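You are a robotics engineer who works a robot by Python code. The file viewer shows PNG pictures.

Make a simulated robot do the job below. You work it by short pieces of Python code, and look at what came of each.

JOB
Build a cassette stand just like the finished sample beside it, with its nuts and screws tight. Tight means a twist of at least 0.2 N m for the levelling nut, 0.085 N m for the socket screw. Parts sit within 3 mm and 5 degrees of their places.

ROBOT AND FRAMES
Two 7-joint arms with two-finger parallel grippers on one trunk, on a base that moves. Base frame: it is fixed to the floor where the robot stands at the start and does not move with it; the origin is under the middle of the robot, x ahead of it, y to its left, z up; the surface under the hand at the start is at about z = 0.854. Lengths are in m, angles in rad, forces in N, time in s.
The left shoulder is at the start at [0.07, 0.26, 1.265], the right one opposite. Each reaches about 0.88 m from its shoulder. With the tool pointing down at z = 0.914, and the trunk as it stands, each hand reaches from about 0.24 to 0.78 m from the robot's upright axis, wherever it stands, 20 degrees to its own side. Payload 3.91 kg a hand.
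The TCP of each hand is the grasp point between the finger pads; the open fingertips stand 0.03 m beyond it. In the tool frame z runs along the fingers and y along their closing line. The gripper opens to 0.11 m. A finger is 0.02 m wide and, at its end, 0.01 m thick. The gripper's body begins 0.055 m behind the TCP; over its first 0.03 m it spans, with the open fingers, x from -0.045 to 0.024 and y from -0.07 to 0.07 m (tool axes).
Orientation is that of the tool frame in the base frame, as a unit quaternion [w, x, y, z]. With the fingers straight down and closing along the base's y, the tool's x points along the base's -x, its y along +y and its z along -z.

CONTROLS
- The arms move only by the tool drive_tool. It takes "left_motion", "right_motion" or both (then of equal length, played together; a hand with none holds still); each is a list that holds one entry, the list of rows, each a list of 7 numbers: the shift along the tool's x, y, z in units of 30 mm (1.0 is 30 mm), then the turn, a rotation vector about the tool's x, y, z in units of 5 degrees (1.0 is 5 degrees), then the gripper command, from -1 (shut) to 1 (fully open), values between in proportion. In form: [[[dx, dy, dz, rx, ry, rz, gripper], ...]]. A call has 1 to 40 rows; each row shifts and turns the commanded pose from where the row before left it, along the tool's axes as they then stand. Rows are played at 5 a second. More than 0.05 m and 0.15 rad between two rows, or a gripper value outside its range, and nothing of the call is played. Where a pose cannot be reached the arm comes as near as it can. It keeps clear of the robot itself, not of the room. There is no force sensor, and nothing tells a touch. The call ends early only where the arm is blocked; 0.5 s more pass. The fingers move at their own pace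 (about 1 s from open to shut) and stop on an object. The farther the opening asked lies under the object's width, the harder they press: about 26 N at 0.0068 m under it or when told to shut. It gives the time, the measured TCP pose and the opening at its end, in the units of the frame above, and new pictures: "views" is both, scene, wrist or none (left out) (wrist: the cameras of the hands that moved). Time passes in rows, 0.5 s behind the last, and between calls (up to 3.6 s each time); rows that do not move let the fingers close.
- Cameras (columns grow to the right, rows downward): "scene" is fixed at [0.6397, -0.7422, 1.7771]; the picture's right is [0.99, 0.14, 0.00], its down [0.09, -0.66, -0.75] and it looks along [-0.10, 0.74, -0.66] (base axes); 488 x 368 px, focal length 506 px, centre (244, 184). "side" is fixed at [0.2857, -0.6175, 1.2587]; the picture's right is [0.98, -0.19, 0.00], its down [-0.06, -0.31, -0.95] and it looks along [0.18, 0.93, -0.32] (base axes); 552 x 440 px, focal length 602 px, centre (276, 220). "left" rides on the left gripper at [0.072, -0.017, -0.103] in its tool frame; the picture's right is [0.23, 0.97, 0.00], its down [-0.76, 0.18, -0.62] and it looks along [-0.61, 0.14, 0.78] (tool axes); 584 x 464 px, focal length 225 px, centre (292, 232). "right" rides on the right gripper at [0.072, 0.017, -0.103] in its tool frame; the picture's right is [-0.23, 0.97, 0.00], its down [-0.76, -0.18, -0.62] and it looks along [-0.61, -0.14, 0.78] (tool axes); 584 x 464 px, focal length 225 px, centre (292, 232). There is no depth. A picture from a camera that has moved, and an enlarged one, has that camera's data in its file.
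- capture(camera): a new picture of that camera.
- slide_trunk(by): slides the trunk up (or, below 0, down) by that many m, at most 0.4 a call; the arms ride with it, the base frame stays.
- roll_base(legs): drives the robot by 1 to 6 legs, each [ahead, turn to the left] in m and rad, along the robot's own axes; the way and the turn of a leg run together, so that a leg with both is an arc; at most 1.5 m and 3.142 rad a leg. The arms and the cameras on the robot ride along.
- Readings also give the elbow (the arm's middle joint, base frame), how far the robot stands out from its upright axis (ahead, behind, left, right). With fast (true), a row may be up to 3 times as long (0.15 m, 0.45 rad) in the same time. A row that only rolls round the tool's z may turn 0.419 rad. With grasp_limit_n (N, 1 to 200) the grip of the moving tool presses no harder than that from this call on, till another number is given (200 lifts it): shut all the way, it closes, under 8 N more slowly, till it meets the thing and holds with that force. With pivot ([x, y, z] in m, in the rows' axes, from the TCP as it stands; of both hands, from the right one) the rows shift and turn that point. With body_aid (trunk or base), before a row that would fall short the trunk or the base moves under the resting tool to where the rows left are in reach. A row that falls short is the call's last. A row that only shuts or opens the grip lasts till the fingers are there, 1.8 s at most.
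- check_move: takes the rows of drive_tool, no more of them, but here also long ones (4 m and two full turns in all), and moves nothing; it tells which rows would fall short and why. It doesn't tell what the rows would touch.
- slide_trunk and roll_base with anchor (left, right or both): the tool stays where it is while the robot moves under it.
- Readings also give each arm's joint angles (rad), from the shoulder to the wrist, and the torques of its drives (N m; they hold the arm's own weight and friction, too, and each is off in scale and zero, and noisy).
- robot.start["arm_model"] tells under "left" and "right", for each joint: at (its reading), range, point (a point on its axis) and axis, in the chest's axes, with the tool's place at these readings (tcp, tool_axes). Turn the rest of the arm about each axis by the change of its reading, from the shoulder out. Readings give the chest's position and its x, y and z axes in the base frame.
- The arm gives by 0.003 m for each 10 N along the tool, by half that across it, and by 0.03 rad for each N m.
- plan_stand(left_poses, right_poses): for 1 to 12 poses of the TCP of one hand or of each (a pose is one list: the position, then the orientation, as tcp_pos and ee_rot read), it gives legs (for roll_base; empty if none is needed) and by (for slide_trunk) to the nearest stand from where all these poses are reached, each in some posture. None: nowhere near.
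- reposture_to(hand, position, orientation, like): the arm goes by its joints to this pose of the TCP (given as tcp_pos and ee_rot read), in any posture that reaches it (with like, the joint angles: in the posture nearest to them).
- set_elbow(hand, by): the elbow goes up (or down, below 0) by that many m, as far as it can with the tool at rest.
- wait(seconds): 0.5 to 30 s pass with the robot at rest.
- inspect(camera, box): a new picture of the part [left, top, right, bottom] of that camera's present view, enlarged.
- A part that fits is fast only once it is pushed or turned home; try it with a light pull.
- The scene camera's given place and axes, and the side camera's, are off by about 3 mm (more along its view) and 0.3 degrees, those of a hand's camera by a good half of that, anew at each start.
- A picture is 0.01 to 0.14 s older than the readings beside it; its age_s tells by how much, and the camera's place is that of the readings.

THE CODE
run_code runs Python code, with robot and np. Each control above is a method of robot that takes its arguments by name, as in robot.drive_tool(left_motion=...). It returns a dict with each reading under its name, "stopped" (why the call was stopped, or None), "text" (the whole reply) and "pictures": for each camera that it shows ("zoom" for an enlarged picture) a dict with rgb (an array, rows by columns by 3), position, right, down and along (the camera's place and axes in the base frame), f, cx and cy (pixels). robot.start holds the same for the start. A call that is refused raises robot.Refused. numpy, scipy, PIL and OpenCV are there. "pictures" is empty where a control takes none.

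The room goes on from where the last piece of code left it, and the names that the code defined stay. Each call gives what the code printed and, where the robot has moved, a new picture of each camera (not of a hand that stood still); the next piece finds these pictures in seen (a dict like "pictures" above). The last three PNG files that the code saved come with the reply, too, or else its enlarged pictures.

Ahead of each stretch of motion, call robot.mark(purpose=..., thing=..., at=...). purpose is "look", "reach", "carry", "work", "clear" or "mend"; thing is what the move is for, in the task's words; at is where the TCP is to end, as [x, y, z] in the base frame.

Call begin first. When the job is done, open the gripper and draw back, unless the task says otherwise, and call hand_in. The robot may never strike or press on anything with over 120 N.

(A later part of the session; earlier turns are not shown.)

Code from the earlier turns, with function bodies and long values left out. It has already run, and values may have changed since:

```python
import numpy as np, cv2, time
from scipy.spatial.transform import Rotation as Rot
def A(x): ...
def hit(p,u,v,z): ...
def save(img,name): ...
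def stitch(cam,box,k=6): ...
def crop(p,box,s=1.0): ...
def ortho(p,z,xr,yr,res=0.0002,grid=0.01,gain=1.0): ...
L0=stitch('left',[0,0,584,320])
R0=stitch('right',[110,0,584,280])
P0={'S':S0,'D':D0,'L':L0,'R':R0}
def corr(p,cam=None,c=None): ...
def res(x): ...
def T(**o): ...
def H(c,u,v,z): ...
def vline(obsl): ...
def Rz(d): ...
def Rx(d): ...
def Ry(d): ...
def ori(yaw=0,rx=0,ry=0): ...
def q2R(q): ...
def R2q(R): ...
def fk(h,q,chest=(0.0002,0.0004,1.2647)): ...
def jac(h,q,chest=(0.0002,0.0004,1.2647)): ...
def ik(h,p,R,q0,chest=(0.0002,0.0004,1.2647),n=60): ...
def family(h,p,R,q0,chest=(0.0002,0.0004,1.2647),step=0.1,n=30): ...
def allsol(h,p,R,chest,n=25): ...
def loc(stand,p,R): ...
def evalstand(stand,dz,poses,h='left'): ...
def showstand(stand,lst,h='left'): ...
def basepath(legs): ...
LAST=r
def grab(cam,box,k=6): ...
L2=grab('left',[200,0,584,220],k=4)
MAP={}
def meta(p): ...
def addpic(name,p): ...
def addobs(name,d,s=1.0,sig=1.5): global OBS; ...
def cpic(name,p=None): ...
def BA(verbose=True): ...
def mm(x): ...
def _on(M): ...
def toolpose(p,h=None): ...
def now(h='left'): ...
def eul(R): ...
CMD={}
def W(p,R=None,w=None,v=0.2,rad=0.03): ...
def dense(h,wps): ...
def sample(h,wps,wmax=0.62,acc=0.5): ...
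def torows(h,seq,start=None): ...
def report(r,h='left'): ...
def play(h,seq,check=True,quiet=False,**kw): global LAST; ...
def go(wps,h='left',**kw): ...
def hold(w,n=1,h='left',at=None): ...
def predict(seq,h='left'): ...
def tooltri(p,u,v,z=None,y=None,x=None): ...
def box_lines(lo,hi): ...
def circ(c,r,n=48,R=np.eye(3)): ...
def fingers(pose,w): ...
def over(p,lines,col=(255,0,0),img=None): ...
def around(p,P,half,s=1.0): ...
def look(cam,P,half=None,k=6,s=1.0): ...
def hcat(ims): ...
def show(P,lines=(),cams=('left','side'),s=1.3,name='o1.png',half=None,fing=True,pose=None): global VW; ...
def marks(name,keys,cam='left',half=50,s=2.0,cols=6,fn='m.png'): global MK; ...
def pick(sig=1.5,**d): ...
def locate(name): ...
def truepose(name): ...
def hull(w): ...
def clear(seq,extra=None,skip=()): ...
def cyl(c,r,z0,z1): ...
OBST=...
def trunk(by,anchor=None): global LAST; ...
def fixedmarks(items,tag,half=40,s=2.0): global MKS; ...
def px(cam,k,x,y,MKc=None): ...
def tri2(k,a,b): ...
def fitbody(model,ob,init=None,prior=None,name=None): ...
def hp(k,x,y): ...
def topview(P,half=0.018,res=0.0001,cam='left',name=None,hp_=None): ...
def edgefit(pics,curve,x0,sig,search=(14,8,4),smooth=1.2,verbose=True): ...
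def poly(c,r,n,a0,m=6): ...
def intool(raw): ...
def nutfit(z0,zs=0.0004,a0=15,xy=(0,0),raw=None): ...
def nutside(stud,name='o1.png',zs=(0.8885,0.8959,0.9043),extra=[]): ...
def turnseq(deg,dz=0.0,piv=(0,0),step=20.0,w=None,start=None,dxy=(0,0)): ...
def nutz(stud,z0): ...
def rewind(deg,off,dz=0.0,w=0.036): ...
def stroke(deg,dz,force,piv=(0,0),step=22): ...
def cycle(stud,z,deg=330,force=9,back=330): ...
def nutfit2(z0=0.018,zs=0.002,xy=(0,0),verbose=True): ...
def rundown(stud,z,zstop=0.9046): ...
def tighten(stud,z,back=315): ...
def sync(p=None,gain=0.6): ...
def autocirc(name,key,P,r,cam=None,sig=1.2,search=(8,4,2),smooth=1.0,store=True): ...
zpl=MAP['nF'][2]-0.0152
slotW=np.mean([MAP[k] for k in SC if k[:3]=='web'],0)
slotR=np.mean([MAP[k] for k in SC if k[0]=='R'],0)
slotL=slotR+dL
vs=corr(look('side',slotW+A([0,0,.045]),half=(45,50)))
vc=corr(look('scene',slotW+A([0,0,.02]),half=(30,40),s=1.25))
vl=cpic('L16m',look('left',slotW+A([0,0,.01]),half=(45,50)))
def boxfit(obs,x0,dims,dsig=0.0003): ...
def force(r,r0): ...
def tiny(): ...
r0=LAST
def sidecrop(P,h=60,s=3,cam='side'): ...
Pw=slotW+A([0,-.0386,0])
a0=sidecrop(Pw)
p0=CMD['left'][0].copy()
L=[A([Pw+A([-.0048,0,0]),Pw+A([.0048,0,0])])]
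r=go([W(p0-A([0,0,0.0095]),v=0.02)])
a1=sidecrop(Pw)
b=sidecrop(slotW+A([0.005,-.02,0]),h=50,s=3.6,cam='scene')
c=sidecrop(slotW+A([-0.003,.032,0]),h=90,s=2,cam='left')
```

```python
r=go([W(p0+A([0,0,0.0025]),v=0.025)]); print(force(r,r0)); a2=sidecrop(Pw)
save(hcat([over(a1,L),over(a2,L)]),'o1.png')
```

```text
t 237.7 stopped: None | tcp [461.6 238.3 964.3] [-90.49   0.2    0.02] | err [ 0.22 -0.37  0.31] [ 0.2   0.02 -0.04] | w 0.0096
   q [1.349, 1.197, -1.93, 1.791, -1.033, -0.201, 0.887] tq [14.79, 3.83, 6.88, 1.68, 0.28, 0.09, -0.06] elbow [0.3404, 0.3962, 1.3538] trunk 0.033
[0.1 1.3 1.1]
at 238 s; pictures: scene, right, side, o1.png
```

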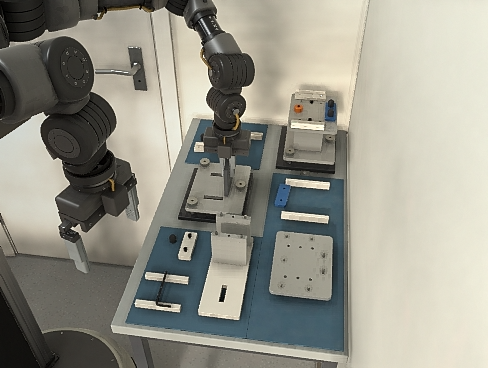

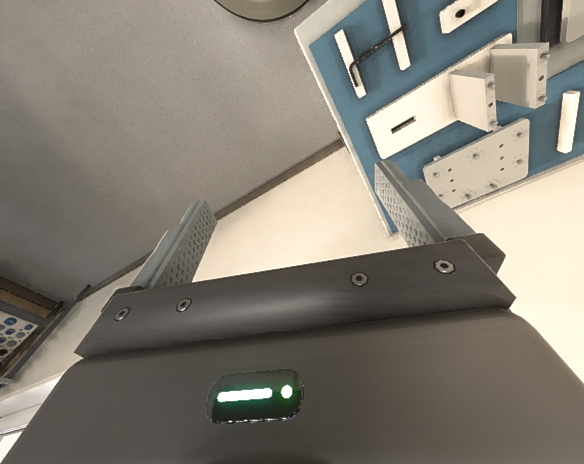

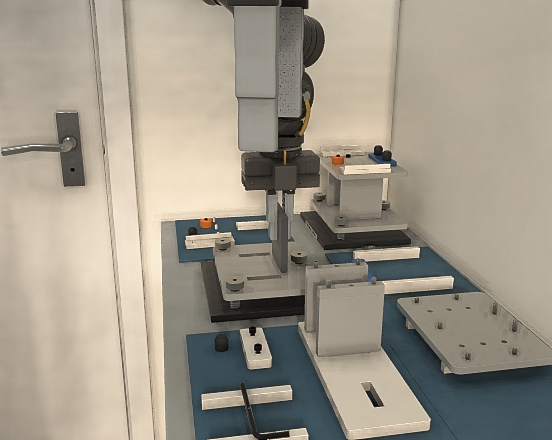

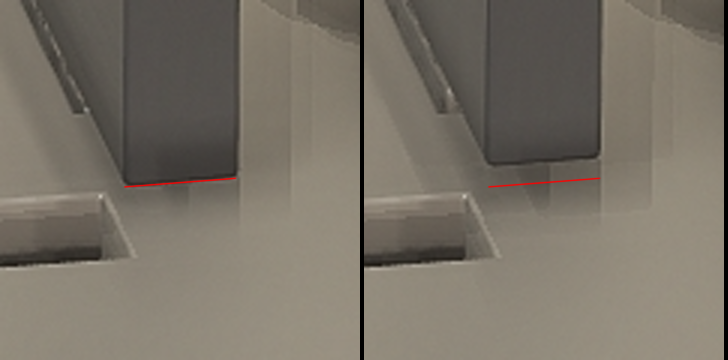

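```python
r=go([W(p0-A([0,0,0.0012]),v=0.015)]); print(force(r,r0))
robot.mark(purpose='clear',thing='web',at=list(p0+A([0,0,0.06])))
play('left',hold(0.028,1),quiet=True); sync(gain=0.9)
a2=sidecrop(Pw); save(over(a2,L),'o2.png')
p1,R1=CMD['left']
OBST['web']=([.457,.2,.88],[.467,.2775,.9765]); OBST.pop('wall1')
g1=A([*MAP['W1'][:2],0.9395]); Rw=ori(-0.7)
robot.mark(purpose='reach',thing='wall',at=list(g1))
seq=sample('left',[W([*p1[:2],1.012],R1,v=0.12,rad=0.001),W([*p1[:2],1.035],rad=0.018),W([*g1[:2],1.03],Rw,0.030,rad=0.03),W(g1,v=0.1)],wmax=1.2)
predict(seq); clear(seq[2:]); r=play('left',seq,fast=True)
wb=box_lines([MAP['W1'][0]-.0398,MAP['W1'][1]-.0055,.864],[MAP['W1'][0]+.0398,MAP['W1'][1]+.0055,.954])
show(g1+A([-0.02,0.0,0.01]),wb,cams=('left',),s=1.0,half=(60,60))
```

```text
t 238.4 stopped: None | tcp [460.8 238.  962.2] [-90.39   0.09  -0.24] | err [-0.58 -0.65  1.83] [ 0.09 -0.24  0.06] | w 0.0096
   q [1.342, 1.197, -1.93, 1.787, -1.023, -0.201, 0.881] tq [13.59, 3.53, 5.98, 1.58, 0.16, 0.13, -0.11] elbow [0.3405, 0.3968, 1.3536] trunk 0.033
[0.6 1.1 4.4]
rows 15 max elbow y 0.409 max ik err 0.0000 end q [ 1.27  0.77 -1.8   1.59 -1.14 -0.22  2.7 ] end elbow [0.422 0.261 1.307]
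clearance mm: {'web': (np.float64(11.2), 0), 'wall2': (np.float64(24.0), 11)}
t 242.5 stopped: None | tcp [502.8  67.  940.4] [-0.77 -0.09  0.17] | err [0.53 0.83 0.86] [-0.09  0.17 -0.07] | w 0.0297
   q [1.279, 0.766, -1.803, 1.593, -1.136, -0.213, 2.7] tq [21.42, 3.27, 6.56, 1.47, 0.12, -0.14, -0.01] elbow [0.4221, 0.2596, 1.3084] trunk 0.033
panel x offsets [0]
at 242 s; pictures: scene, left, side, o2.png, o1.png
```

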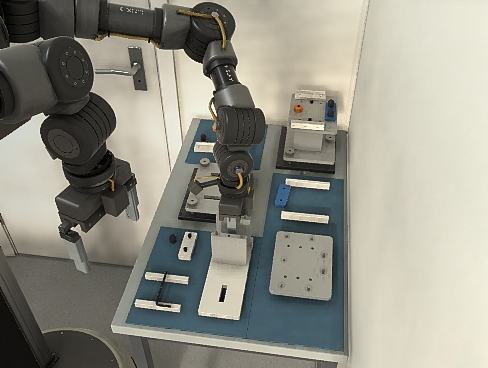

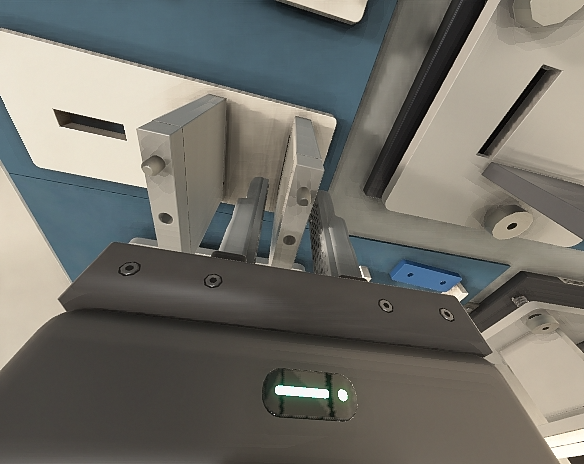

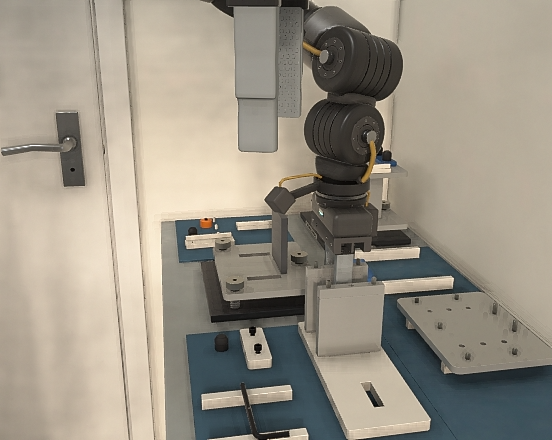

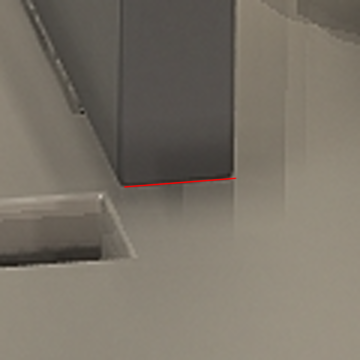

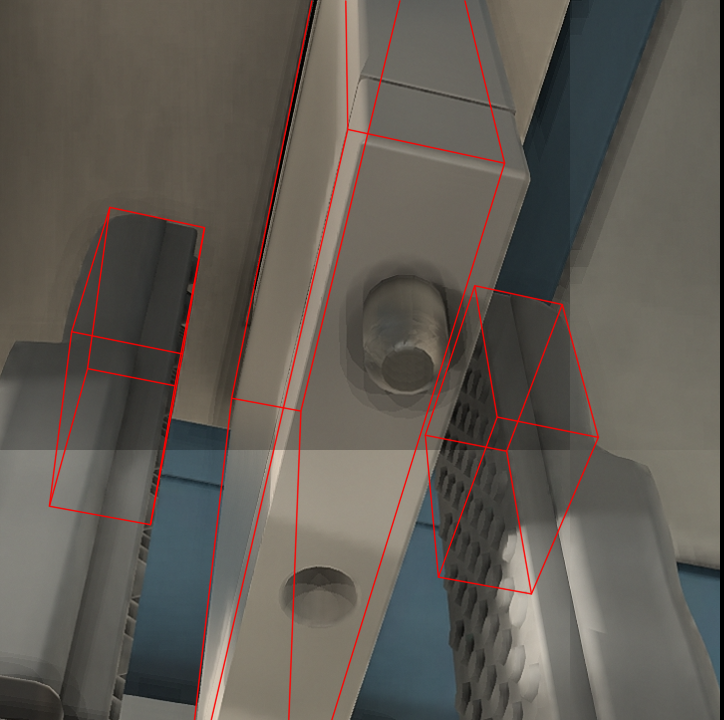

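```python
r=play('left',hold(0.0,1),grasp_limit_n=200)
assert 0.008<r['left_width']<0.014
sync(); p0,R0_=CMD['left']
hole=tooltri(VW['left'],319,597,z=-0.0140); print('hole in tool',mm(hole))
t=slotL[:2]+A([hole[0],0.0005])
robot.mark(purpose='carry',thing='wall',at=[*t,0.963])
seq=sample('left',[W([*p0[:2],0.958],v=0.05,rad=0.001),W([*p0[:2],1.004],rad=0.03),W([.398,0.12,1.008],rad=0.05),W([.398,0.293,1.008],rad=0.025),W([t[0],t[1]+0.004,1.003],ori(-0.47),v=0.1,rad=0.015),W([*t,0.981],v=0.05)])
g=np.stack(np.meshgrid(np.linspace(-.04,.04,17),[-.006,.006],np.linspace(-.015,.076,12),indexing='ij'),-1).reshape(-1,3); tab=A([[sx*.025,sy*.006,.086] for sx in(-1,0,1) for sy in(-1,1)])
predict(seq); clear(seq[2:],extra=np.vstack([g,tab])); r=play('left',seq)
def wallviews(slot):
    global vs,vc,vl
    vs=corr(look('side',slot+A([0,0,.055]),half=(42,45))); vc=corr(look('scene',slot+A([0,0,.04]),half=(30,36),s=1.25)); vl=look('left',slot+A([-0.03,0,.05]),half=(32,60))
    print('offsets',0,vs['rgb'].shape[1]+4,vs['rgb'].shape[1]+vc['rgb'].shape[1]+8)
    save(hcat([vs['rgb'],vc['rgb'],vl['rgb']]),'o1.png')
wallviews(slotL)
marks('L17m',['nL','nF','nR','R_fm','R_fp','R_nm','R_np','railN1','railN2'],half=60,s=1.3,cols=9)
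```

```text
t 243.2 stopped: None | tcp [503.1  67.2 940.1] [-0.74 -0.07  0.18] | err [0.8  1.1  0.55] [-0.07  0.18 -0.04] | w 0.0119
   q [1.279, 0.766, -1.803, 1.592, -1.136, -0.213, 2.7] tq [21.34, 2.29, 6.42, 1.32, -0.03, -0.01, -0.03] elbow [0.4221, 0.2596, 1.3084] trunk 0.033
hole in tool [ -0.3   0.3 -14. ]
rows 15 max elbow y 0.454 max ik err 0.0000 end q [ 1.29  1.37 -1.83  1.88 -1.08 -0.21  2.36] end elbow [0.293 0.438 1.361]
clearance mm: {'web': (np.float64(2.1), 12), 'plate': (np.float64(6.4), 12), 'studL': (np.float64(13.1), 12), 'studR': (np.float64(17.8), 4), 'studF': (np.float64(28.8), 12)}
t 246.6 stopped: None | tcp [428.8 285.3 979.6] [-0.22  0.21 -0.06] | err [-1.02 -0.56 -1.37] [ 0.21 -0.06  0.25] | w 0.0119
   q [1.318, 1.368, -1.862, 1.885, -1.07, -0.213, 2.377] tq [12.5, 5.14, 6.92, 1.43, -0.06, 0.01, -0.02] elbow [0.2915, 0.4387, 1.3617] trunk 0.033
offsets 0 508 962
at 247 s; pictures: scene, left, side, o1.png, m.png
```

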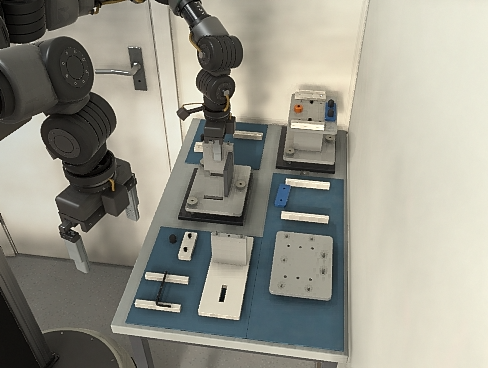

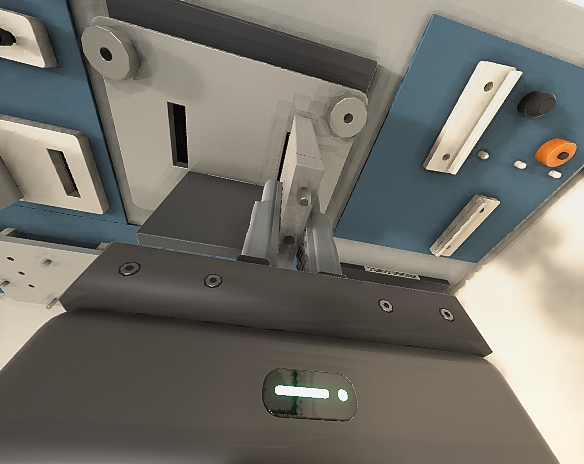

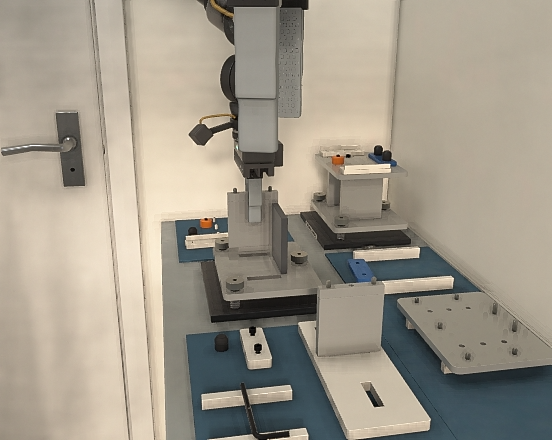

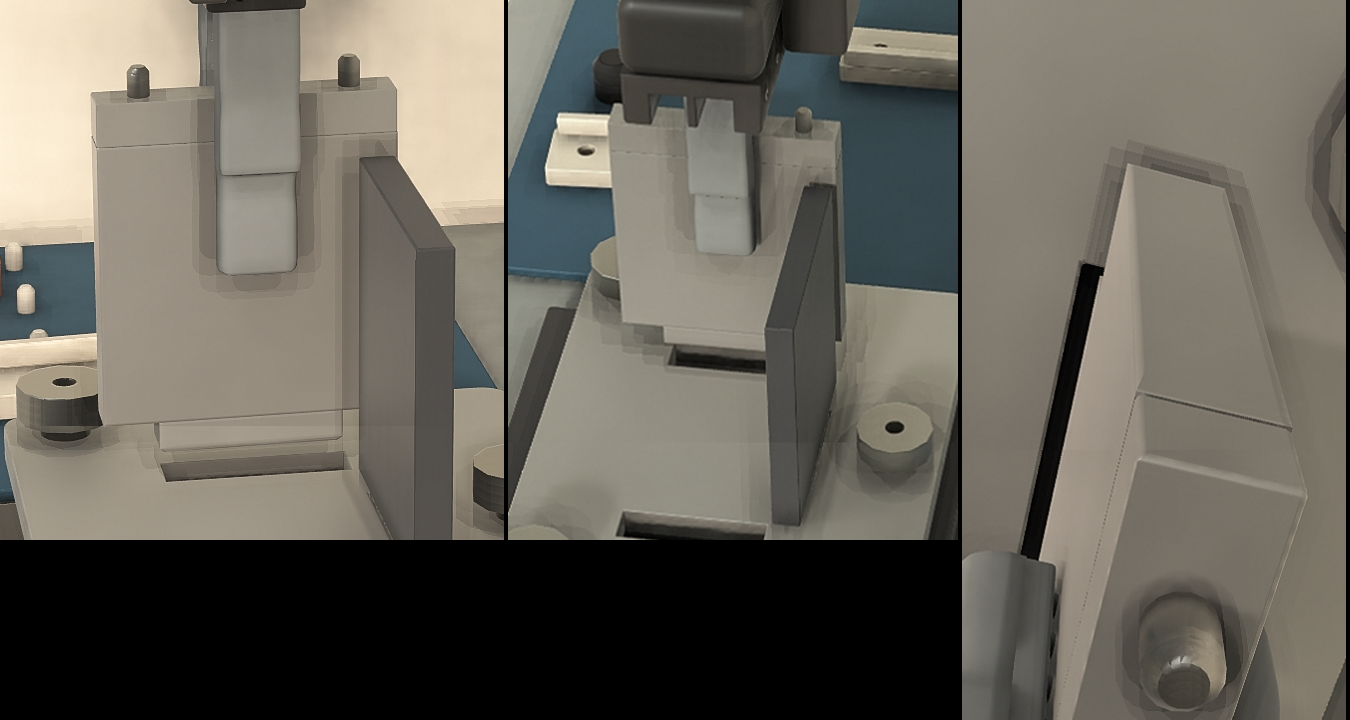

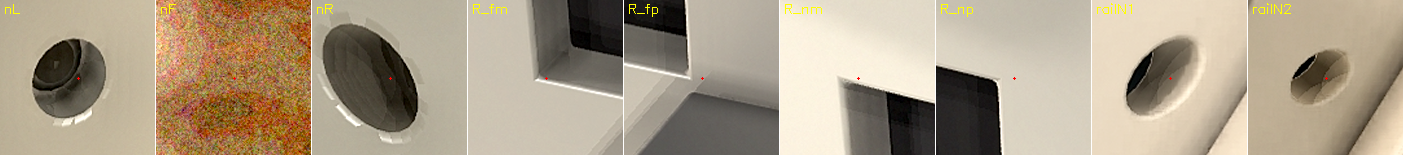

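```python
pick(nL=(69,78),nR=(370,78),railN1=(1164,76),railN2=(1321,76)); pick(R_fm=(534,80),R_fp=(691,80),R_nm=(838,77),R_np=(1001,79),sig=2)
p,R=locate('L17m'); print(mm(p),eul(R)); q=cpic('L17m',vl); o=962; oc=508
WD=A([.0797,.0119,.0899])
xb=boxfit([(q,(-1,-1,1),(1138-o,458)),(q,(-1,1,1),(1307-o,495)),(q,(-1,-1,0),(1127-o,164)),(q,(-1,1,0),(1227-o,187)),
 (vs,(-1,-1,0),(104,424)),(vs,(1,-1,1),(397,89)),(vs,(-1,1,1),(91,94)),(vs,(1,1,1),(390,77)),
 (vc,(-1,-1,0),(623-oc,321)),(vc,(1,1,1),(841-oc,122))],slotL+A([0,0,.017]),WD)
print('slot',mm(slotL)); 
print('slot edge seen',mm(hit(q,1082-o,262,zpl)),'map',mm(MAP['L_nm']))
tiny()
```

```text
L17m res [-0.5 -0.2 -0.1 -0.5  0.2 -0.1 -0.2  0.8 -0.  -0.  -0.2 -0.1  2.   0.5 -0.4 -0.3] corr [ 0.96 -0.34  0.59] [-0.011  0.012  0.056]
[428.7 286.3 979. ] [-0.25  0.26 -0.06]
res [-0.5 -0.2  0.5  0.2  1.7 -0.3 -2.1  0.7 -0.4  1.   0.5  0.5  0.2 -1.6 -1.5  0.1 -0.4  0.3  0.3 -0.3]
foot [428.  287.1 904.5] rot [0.41 0.05 0.26] dims [79.9 11.8 89.5]
slot [430.1 285.4 887.7]
slot edge seen [404.4 278.7 887.7] map [404.2 279.1 887.7]
at 247 s; pictures: t.png
```

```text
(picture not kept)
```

```python
def adjust(foot,d,rotdeg):
    """new TCP pose that moves the point foot by d and turns about it"""
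    p0,R0_=CMD['left']; Q=Rot.from_rotvec(rotdeg,degrees=True).as_matrix()
    return A(foot)+A(d)+Q@(p0-A(foot)),Q@R0_
sync(p)
pn,Rn=adjust(xb[:3],[0.0020,-0.0015,-0.005],[-0.3,0,-0.5])
r=go([W(pn,Rn,v=0.012)])
wallviews(slotL)
marks('L18m',['nL','nR','R_fm','R_fp','R_nm','R_np','railN1','railN2'],half=60,s=1.3,cols=9)
```

```text
t 247.5 stopped: None | tcp [430.6 283.3 977.3] [-0.73 -0.16 -0.14] | err [-0.1  -1.88  3.35] [ 0.14 -0.14  0.24] | w 0.0119
   q [1.311, 1.361, -1.862, 1.873, -1.052, -0.206, 2.361] tq [11.67, 4.59, 6.46, 1.02, 0.13, -0.14, -0.05] elbow [0.2947, 0.4372, 1.3595] trunk 0.033
offsets 0 508 962
at 248 s; pictures: scene, left, side, o1.png, m.png
```

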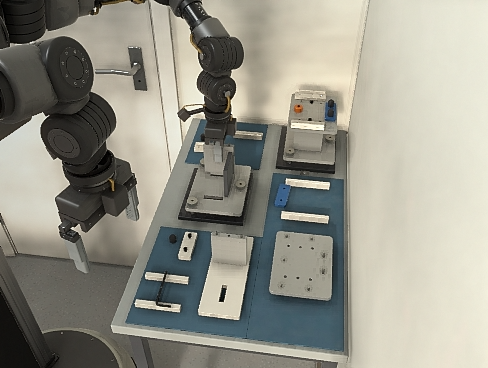

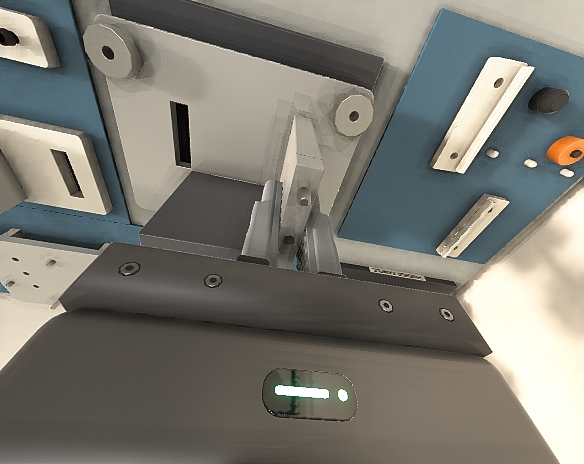

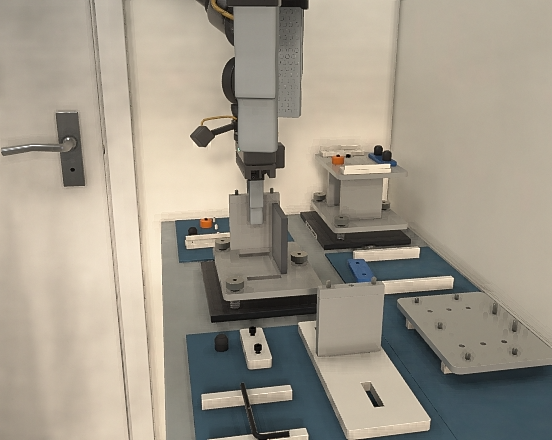

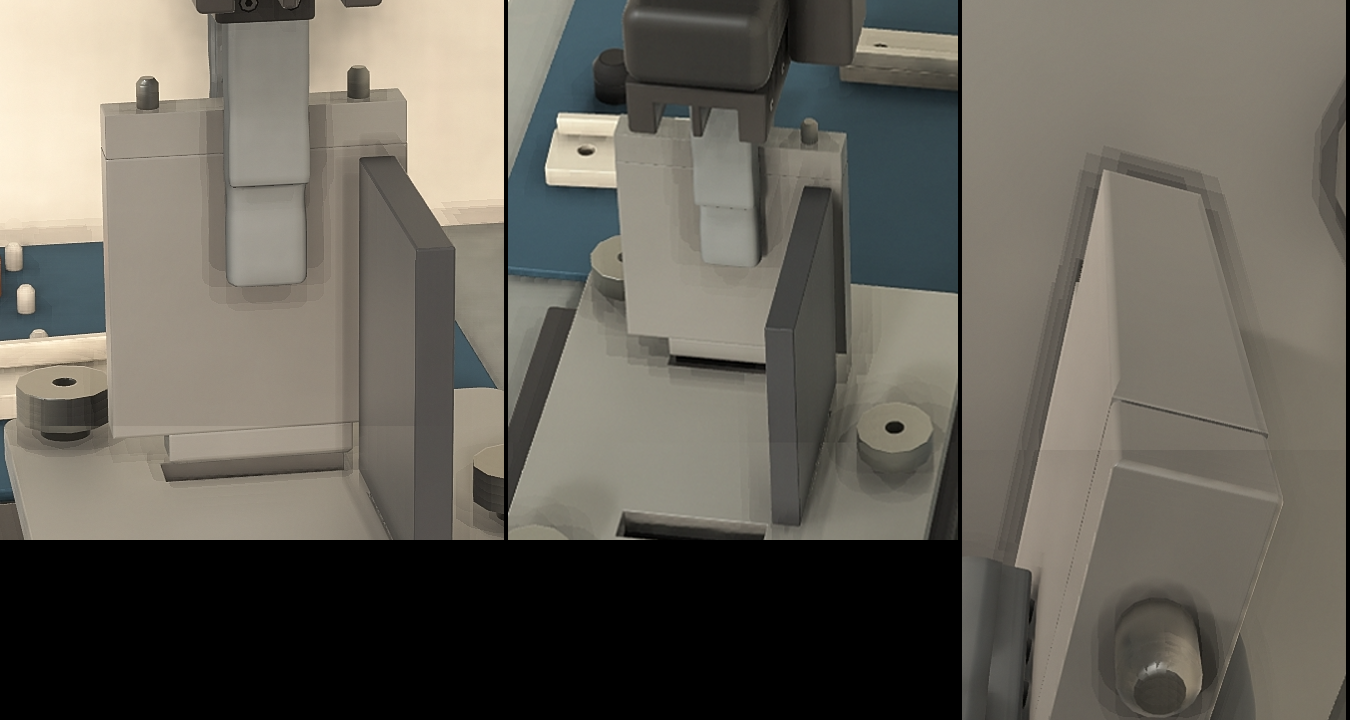

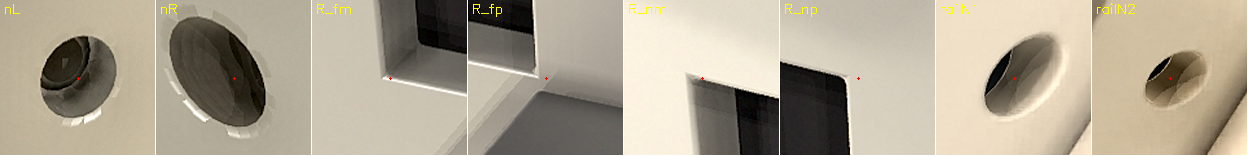

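```python
foot_t=R.T@(xb[:3]-p); print('foot in tool',mm(foot_t))
pick(nL=(78,77),nR=(217,72),railN1=(1024,76),railN2=(1176,80)); pick(R_fm=(381,79),R_fp=(538,77),R_nm=(685,72),R_np=(848,75),sig=2)
p,R=locate('L18m'); print(mm(p),eul(R)); ft=p+R@foot_t; print('foot',mm(ft),'slot',mm(slotL)); tiny()
```

```text
foot in tool [ 0.7  0.5 74.5]
L18m res [ 0.1 -0.2 -0.6 -0.7 -0.5 -0.3 -0.4 -0.3 -0.1 -0.1 -0.1  0.8  2.2  1.1  0.   0.1] corr [ 0.44 -0.56  1.34] [-0.007 -0.012 -0.036]
[430.9 283.8 975.9] [-0.71 -0.19 -0.15]
foot [430.4 284.  901.5] slot [430.1 285.4 887.7]
at 248 s; pictures: t.png
```

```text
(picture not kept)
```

```python
sync(p); p0,R0_=CMD['left']; c=p0+A([-0.0002,0.0012,0]); r0=LAST; drop=ft[2]-zpl
r=go([W(c-A([0,0,0.0035]),v=0.01,rad=0.0005),W(c-A([0,0,drop]),v=0.012)]); print(force(r,r0))
Pw=slotL+A([-.032,-.0059,0]); L=[A([Pw+A([-.008,0,0]),Pw+A([.008,0,0])])]
a0=sidecrop(Pw,h=70); save(over(a0,L),'o1.png')
```

```text
t 249.3 stopped: None | tcp [430.3 285.  963.2] [-0.75 -0.12  0.1 ] | err [-0.34 -0.03  1.04] [0.18 0.1  0.22] | w 0.0119
   q [1.278, 1.342, -1.871, 1.841, -1.016, -0.209, 2.344] tq [11.99, 5.24, 6.07, 0.88, 0.31, -0.08, -0.13] elbow [0.3022, 0.4336, 1.3516] trunk 0.033
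[-0.3  0.3  0.9]
at 249 s; pictures: scene, left, side, o1.png
```

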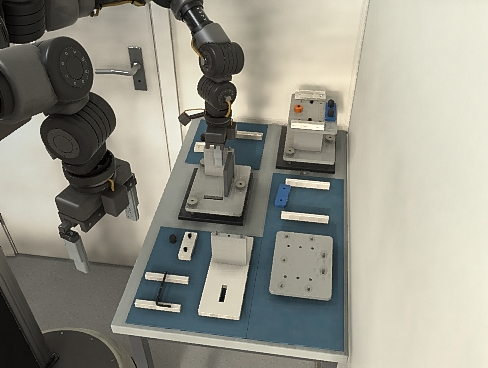

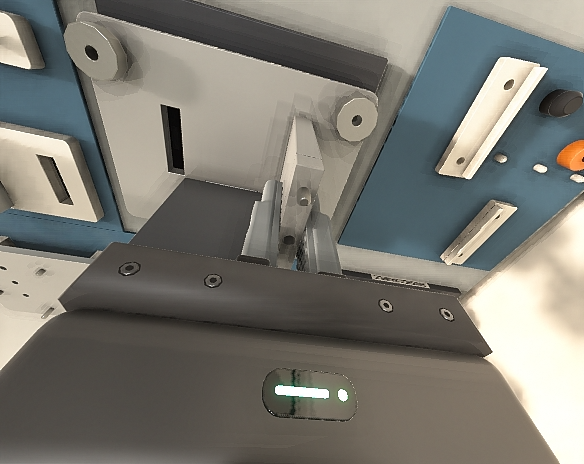

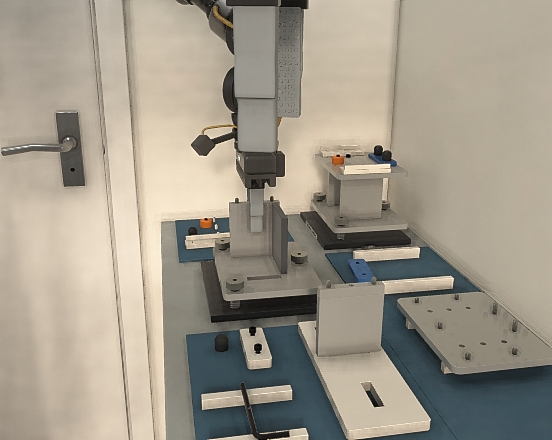

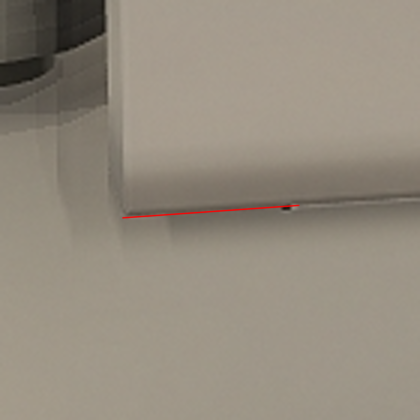

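```python
p0=CMD['left'][0].copy()
robot.mark(purpose='work',thing='wall',at=list(p0))
r=go([W(p0-A([0,0,0.007]),v=0.02)]); print(force(r,r0)); a1=sidecrop(Pw,h=70)
r=go([W(p0+A([0,0,0.0025]),v=0.025)]); print(force(r,r0)); a2=sidecrop(Pw,h=70)
save(hcat([over(a1,L),over(a2,L)]),'o1.png')
```

```text
t 250.0 stopped: None | tcp [431.1 284.1 963.2] [-0.67 -0.06 -0.02] | err [ 0.46 -0.84  8.01] [ 0.24 -0.02  0.3 ] | w 0.0119
   q [1.272, 1.339, -1.869, 1.833, -1.014, -0.208, 2.342] tq [6.37, 2.76, 2.67, 1.07, 0.69, 0.15, -0.05] elbow [0.3019, 0.4288, 1.3537] trunk 0.033
[-0.2  2.4 19.9]
t 251.0 stopped: None | tcp [430.1 285.4 964.1] [-0.78 -0.31 -0.17] | err [-0.55  0.38 -0.57] [-0.01 -0.17  0.19] | w 0.0119
   q [1.274, 1.349, -1.864, 1.85, -1.016, -0.215, 2.346] tq [12.03, 5.82, 6.4, 1.51, 0.06, -0.05, -0.08] elbow [0.2972, 0.4317, 1.3551] trunk 0.033
[ 0.8 -0.1 -2.2]
at 251 s; pictures: scene, side, o1.png
```

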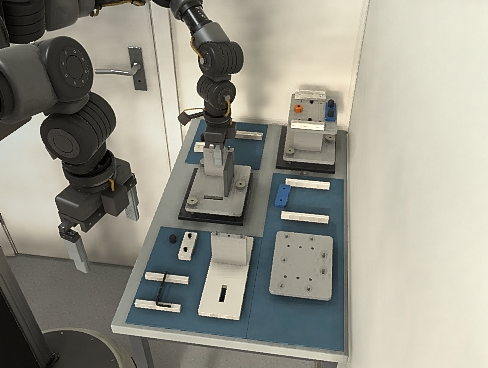

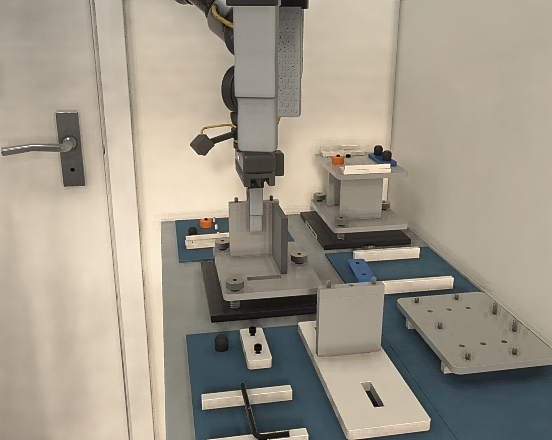

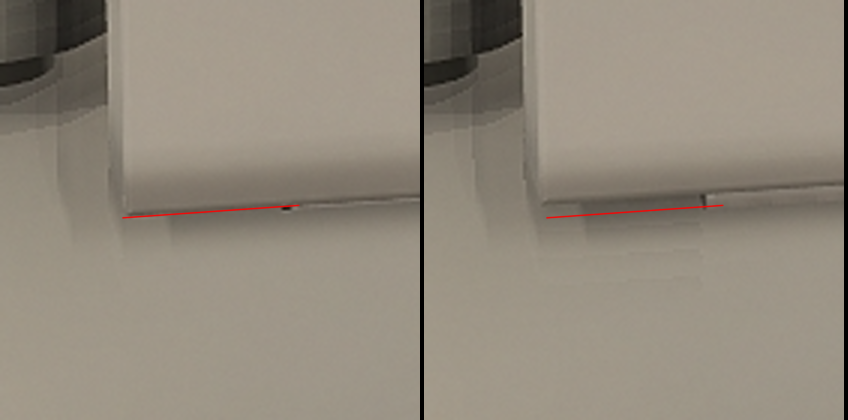

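```python
r=go([W(p0-A([0,0,0.0012]),v=0.015)])
robot.mark(purpose='clear',thing='wall',at=list(p0+A([0,0,0.06])))
play('left',hold(0.030,1),quiet=True); sync(gain=0.8)
a2=sidecrop(Pw,h=70); save(over(a2,L),'o2.png')
p1,R1=CMD['left']
OBST['wallA']=([.39,.2795,.88],[.47,.2915,.9855]); OBST.pop('wall2')
g1=A([*MAP['W2'][:2],0.9395]); Rw=ori(-0.7)
robot.mark(purpose='reach',thing='wall',at=list(g1))
seq=sample('left',[W([*p1[:2],1.02],R1,v=0.12,rad=0.001),W([*p1[:2],1.043],rad=0.018),W([*g1[:2],1.025],Rw,0.030,rad=0.03),W(g1,v=0.1)])
predict(seq); clear(seq[2:]); r=play('left',seq)
wb=box_lines([MAP['W2'][0]-.0398,MAP['W2'][1]-.006,.864],[MAP['W2'][0]+.0398,MAP['W2'][1]+.006,.954])
show(g1+A([-0.02,0.0,0.01]),wb,cams=('left',),s=1.0,half=(40,60))
```

```text
t 251.7 stopped: None | tcp [430.3 285.6 962.8] [-0.66 -0.14 -0.08] | err [-0.34  0.64  1.77] [ 0.16 -0.08  0.31] | w 0.0119
   q [1.271, 1.344, -1.864, 1.84, -1.014, -0.211, 2.34] tq [10.33, 4.38, 5.27, 1.04, 0.21, -0.03, -0.07] elbow [0.2997, 0.4335, 1.3538] trunk 0.033
rows 16 max elbow y 0.445 max ik err 0.0000 end q [ 1.29  0.63 -1.79  1.54 -1.18 -0.22  2.79] end elbow [0.436 0.21  1.299]
clearance mm: {'wallA': (np.float64(8.1), 0), 'web': (np.float64(19.2), 0)}
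t 256.1 stopped: None | tcp [502.8   5.7 938.2] [-0.71 -0.06  0.08] | err [ 0.99 -0.33 -1.32] [-0.06  0.08 -0.01] | w 0.0298
   q [1.312, 0.62, -1.84, 1.543, -1.143, -0.197, 2.805] tq [22.51, 2.37, 6.55, 1.29, 0.11, -0.14, -0.06] elbow [0.4385, 0.204, 1.3073] trunk 0.033
panel x offsets [0]
at 256 s; pictures: scene, left, side, o2.png, o1.png
```

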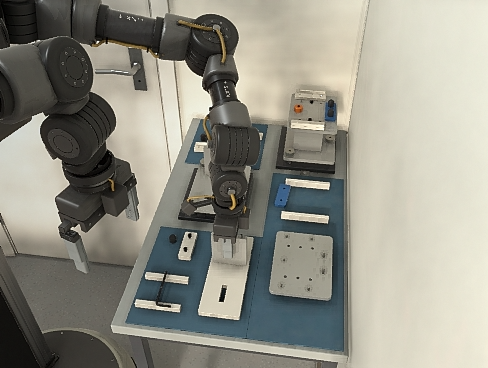

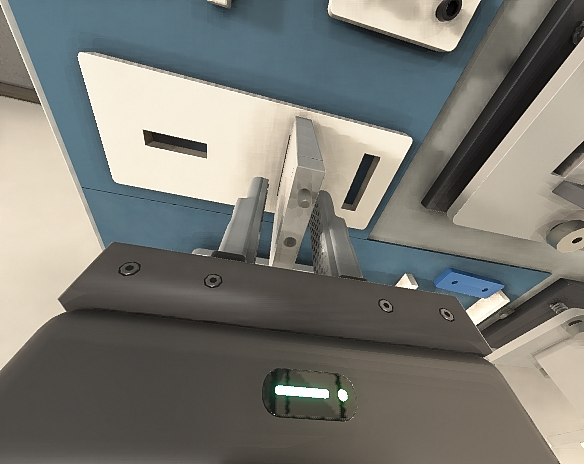

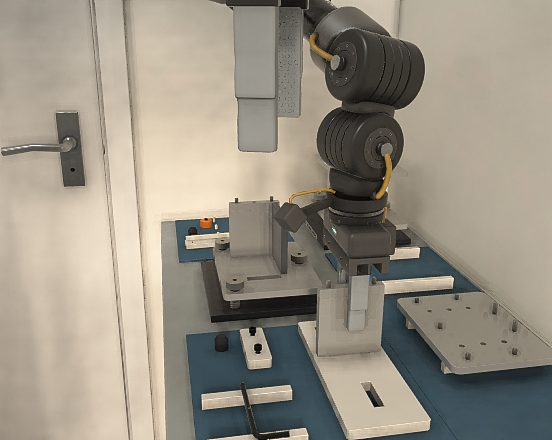

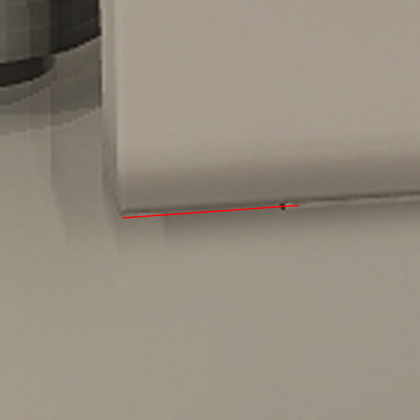

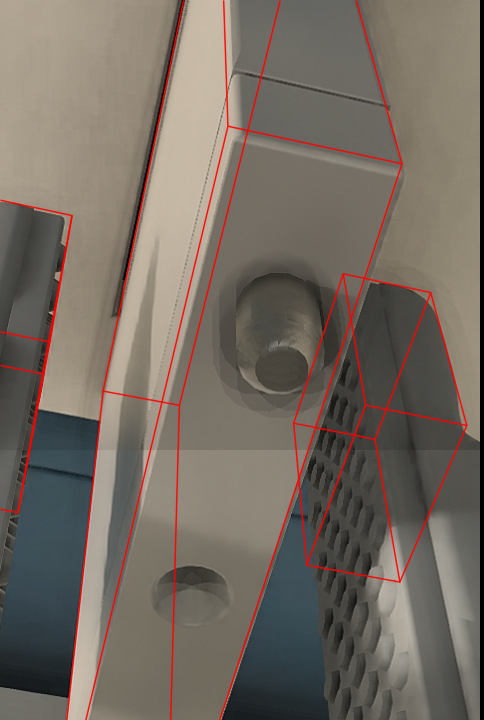

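```python
r=play('left',hold(0.0,1),grasp_limit_n=200)
assert 0.008<r['left_width']<0.014
sync(); p0,R0_=CMD['left']
hole=tooltri(VW['left'],192,596,z=-0.0155); print('hole in tool',mm(hole))
t=slotR[:2]+A([hole[0]+0.0008,0.0005])
robot.mark(purpose='carry',thing='wall',at=[*t,0.962])
seq=sample('left',[W([*p0[:2],0.957],v=0.05,rad=0.001),W([*p0[:2],1.002],rad=0.03),W([t[0],t[1]-0.006,1.004],ori(-0.7),rad=0.015),W([*t,0.984],v=0.05,rad=0.002),W([*t,0.978],v=0.012)])
predict(seq); clear(seq[2:],extra=np.vstack([g,tab])); r=play('left',seq)
wallviews(slotR)
marks('L19m',['nL','nR','scr1','scr2','capR','matRn','matRc','matLn'],half=60,s=1.3,cols=9)
```

```text
t 256.9 stopped: None | tcp [501.1   6.7 939.8] [-0.68 -0.09 -0.03] | err [-0.71  0.66  0.32] [-0.09 -0.03  0.02] | w 0.0119
   q [1.314, 0.621, -1.84, 1.545, -1.145, -0.197, 2.806] tq [23.02, 1.26, 6.47, 1.15, 0.01, -0.03, 0.0] elbow [0.4385, 0.204, 1.3073] trunk 0.033
hole in tool [ -0.1   0.7 -15.5]
rows 14 max elbow y 0.389 max ik err 0.0000 end q [ 1.34  1.16 -1.87  1.97 -1.13 -0.28  2.65] end elbow [0.35  0.388 1.347]
clearance mm: {'web': (np.float64(1.0), 10), 'plate': (np.float64(3.4), 11), 'studR': (np.float64(14.8), 11), 'studF': (np.float64(27.1), 11)}
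t 260.0 stopped: None | tcp [430.  192.9 977.9] [-0.8  -0.04  0.06] | err [ 0.04 -0.44 -0.08] [-0.04  0.06 -0.1 ] | w 0.0119
   q [1.302, 1.171, -1.824, 1.967, -1.138, -0.283, 2.642] tq [14.66, 3.93, 6.48, 1.58, 0.05, -0.1, -0.09] elbow [0.3465, 0.3872, 1.3477] trunk 0.033
offsets 0 508 962
at 260 s; pictures: scene, left, side, o1.png, m.png
```

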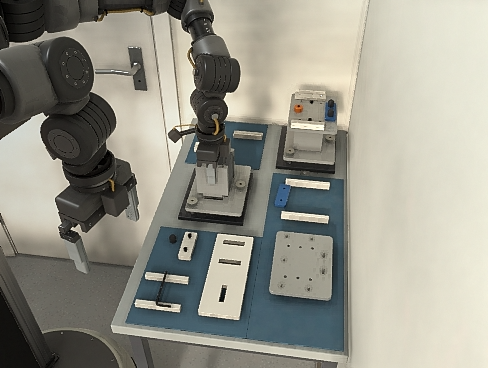

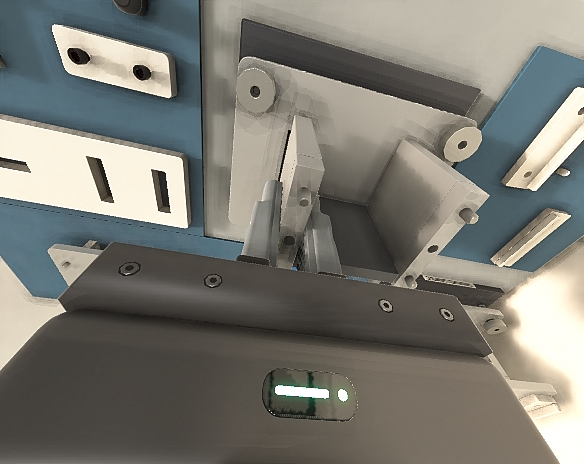

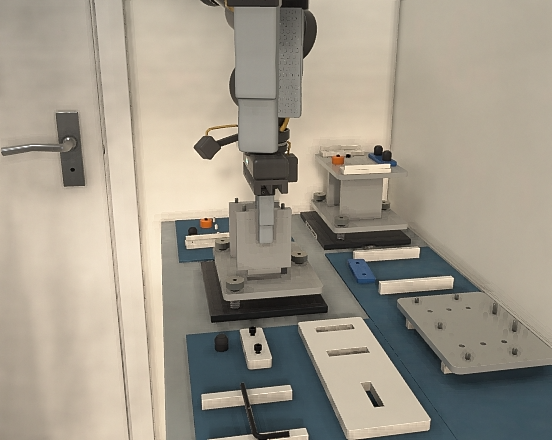

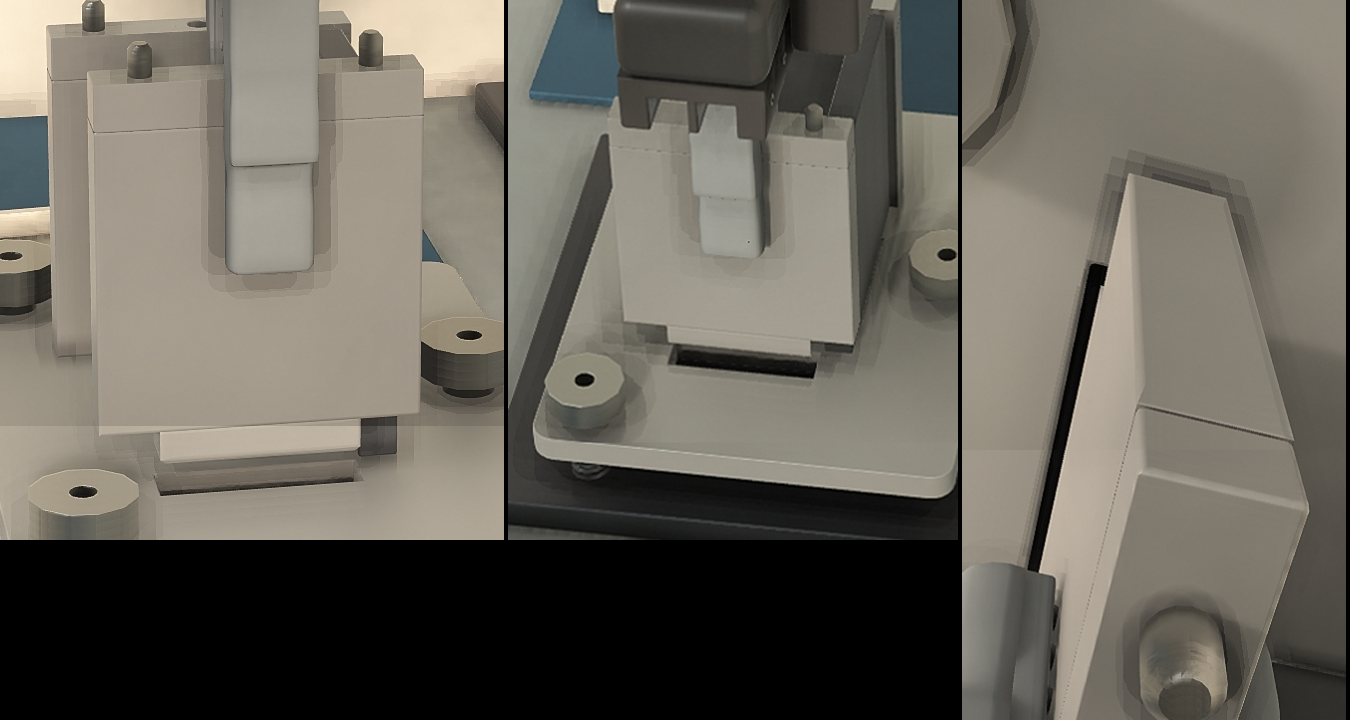

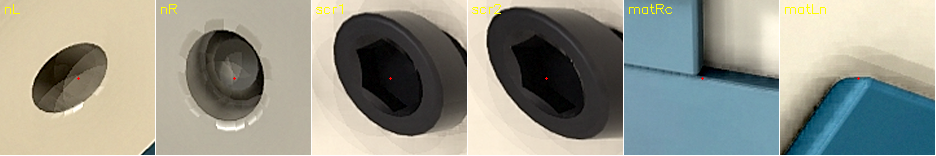

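```python
pick(nL=(69,78),nR=(225,75)); pick(scr1=(388,76),scr2=(548,74),sig=2)
p,R=locate('L19m'); print(mm(p),eul(R)); q=cpic('L19m',vl); o=962; oc=508
xb=boxfit([(q,(-1,-1,1),(1139-o,470)),(q,(-1,1,1),(1309-o,507)),(q,(-1,-1,0),(1129-o,174)),(q,(-1,1,0),(1227-o,197)),
 (vs,(-1,-1,0),(100,434)),(vs,(1,-1,0),(419,412)),(vs,(1,-1,1),(423,69)),(vs,(-1,1,1),(88,73)),(vs,(1,1,1),(415,56)),
 (vc,(-1,-1,0),(623-oc,321)),(vc,(1,-1,0),(852-oc,344))],slotR+A([0,0,.015]),WD)
d=slotR-xb[:3]; print('to slot',mm(d),'slot edge seen',mm(hit(q,1088-o,262,zpl)),'map',mm(MAP['R_nm']))
assert np.abs(d[:2]).max()<0.0016
sync(p); p0,R0_=CMD['left']; r0=LAST
pn,Rn=adjust(xb[:3],[d[0],d[1],0],[0,0,np.clip(-0.47-np.degrees(xb[5]),-.4,.4)])
r=go([W(pn-A([0,0,0.004]),Rn,v=0.01,rad=0.0005),W(pn+A([0,0,d[2]]),v=0.012)]); print(force(r,r0))
Pw=slotR+A([-.032,-.0059,0]); L=[A([Pw+A([-.008,0,0]),Pw+A([.008,0,0])])]
a0=sidecrop(Pw,h=70); save(over(a0,L),'o1.png')
```

```text
L19m res [-0.3 -0.8  1.5  0.5 -0.2 -0.1 -1.2  0.7] corr [ 0.73  0.46 -0.44] [ 0.006 -0.014 -0.056]
[429.9 193.6 978.5] [-0.76 -0.09  0.05]
res [-0.2 -0.3  0.2  0.2  0.4 -0.4 -1.1  0.7 -0.9  0.9 -0.9  0.9  1.   0.8  0.1 -1.3 -1.3 -0.7  1.5 -0.5  1.3 -0.8]
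foot [428.9 194.1 904.3] rot [ 0.05  0.27 -0.25] dims [79.8 11.8 89.5]
to slot [  0.4  -1.2 -16.5] slot edge seen [403.7 186.1 887.7] map [403.5 186.6 887.7]
t 261.8 stopped: None | tcp [430.7 192.9 963.8] [-0.66  0.09 -0.07] | err [0.33 0.5  1.79] [ 0.09 -0.07  0.27] | w 0.0119
   q [1.264, 1.148, -1.829, 1.927, -1.1, -0.298, 2.62] tq [15.26, 3.57, 6.04, 1.51, 0.33, 0.1, -0.09] elbow [0.348, 0.3809, 1.3385] trunk 0.033
[0.1 1.1 1.1]
at 262 s; pictures: scene, left, side, o1.png
```

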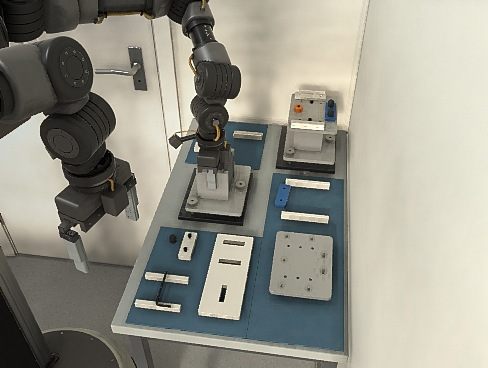

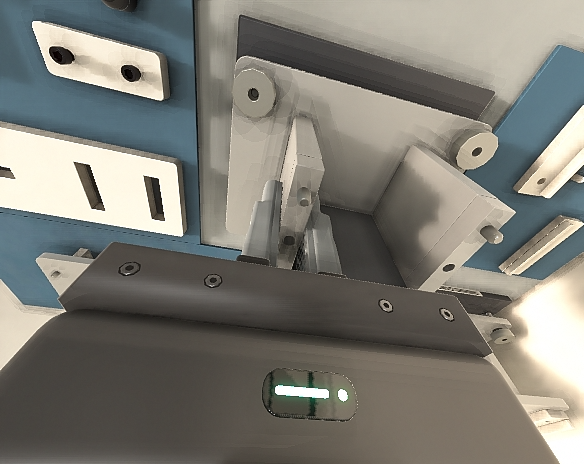

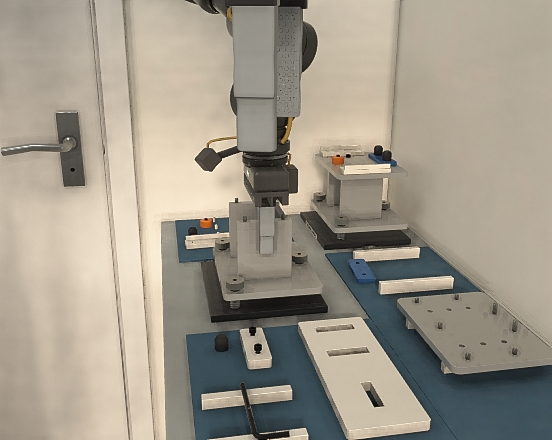

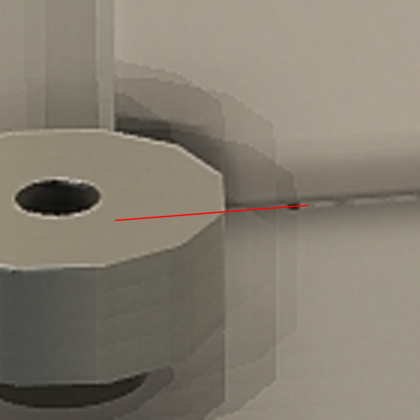

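```python
p0=CMD['left'][0].copy()
r=go([W(p0-A([0,0,0.002]),v=0.015)]); print(force(r,r0))
robot.mark(purpose='clear',thing='wall',at=list(p0+A([0,0,0.06])))
play('left',hold(0.030,1),quiet=True); sync(gain=0.8)
Q0={k:corr(p) for k,p in P0.items()}; Q0['L']=cpic('L0',L0); Q0['R']=cpic('R0',R0); Q0['2']=cpic('L2',L2)
pO=T(S=(984,1069),D=(1542,1060),L=(432,614),R=(1117,1210),**{'2':(481,627)}); print(pO)
pB1=T(S=(1224,1033),D=(1847,953),**{'2':(530,787)}); pB2=T(S=(1220,1131),D=(1958,1046),**{'2':(442,795)}); print(pB1,pB2)
print([mm(MAP['T%d'%i]).tolist() for i in range(1,7)])
save(ortho(Q0['S'],MAP['T1'][2],(0.59,0.745),(-0.085,0.115),res=0.0002),'o1.png')
```

```text
t 262.3 stopped: None | tcp [430.7 192.6 963.8] [-0.69  0.17 -0.07] | err [0.34 0.2  3.81] [ 0.17 -0.07  0.24] | w 0.0119
   q [1.264, 1.147, -1.829, 1.925, -1.101, -0.298, 2.62] tq [13.88, 3.0, 5.41, 1.52, 0.61, 0.24, -0.12] elbow [0.3526, 0.3833, 1.3347] trunk 0.033
[0.2 2.4 5.6]
(array([626.2,  15. , 886.7]), [0.8, 0.36, 0.79, 0.25, 0.62])
(array([716.1,  38.2, 894.5]), [1.17, 0.5, 1.62]) (array([715.7, -10.1, 894.5]), [0.99, 0.6, 1.5])
[[634.5, 61.1, 878.7], [662.5, 60.8, 878.7], [690.5, 60.6, 878.7], [633.7, -31.0, 878.6], [661.8, -31.3, 878.6], [689.8, -31.4, 878.6]]
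at 263 s; pictures: scene, left, side, o1.png
```

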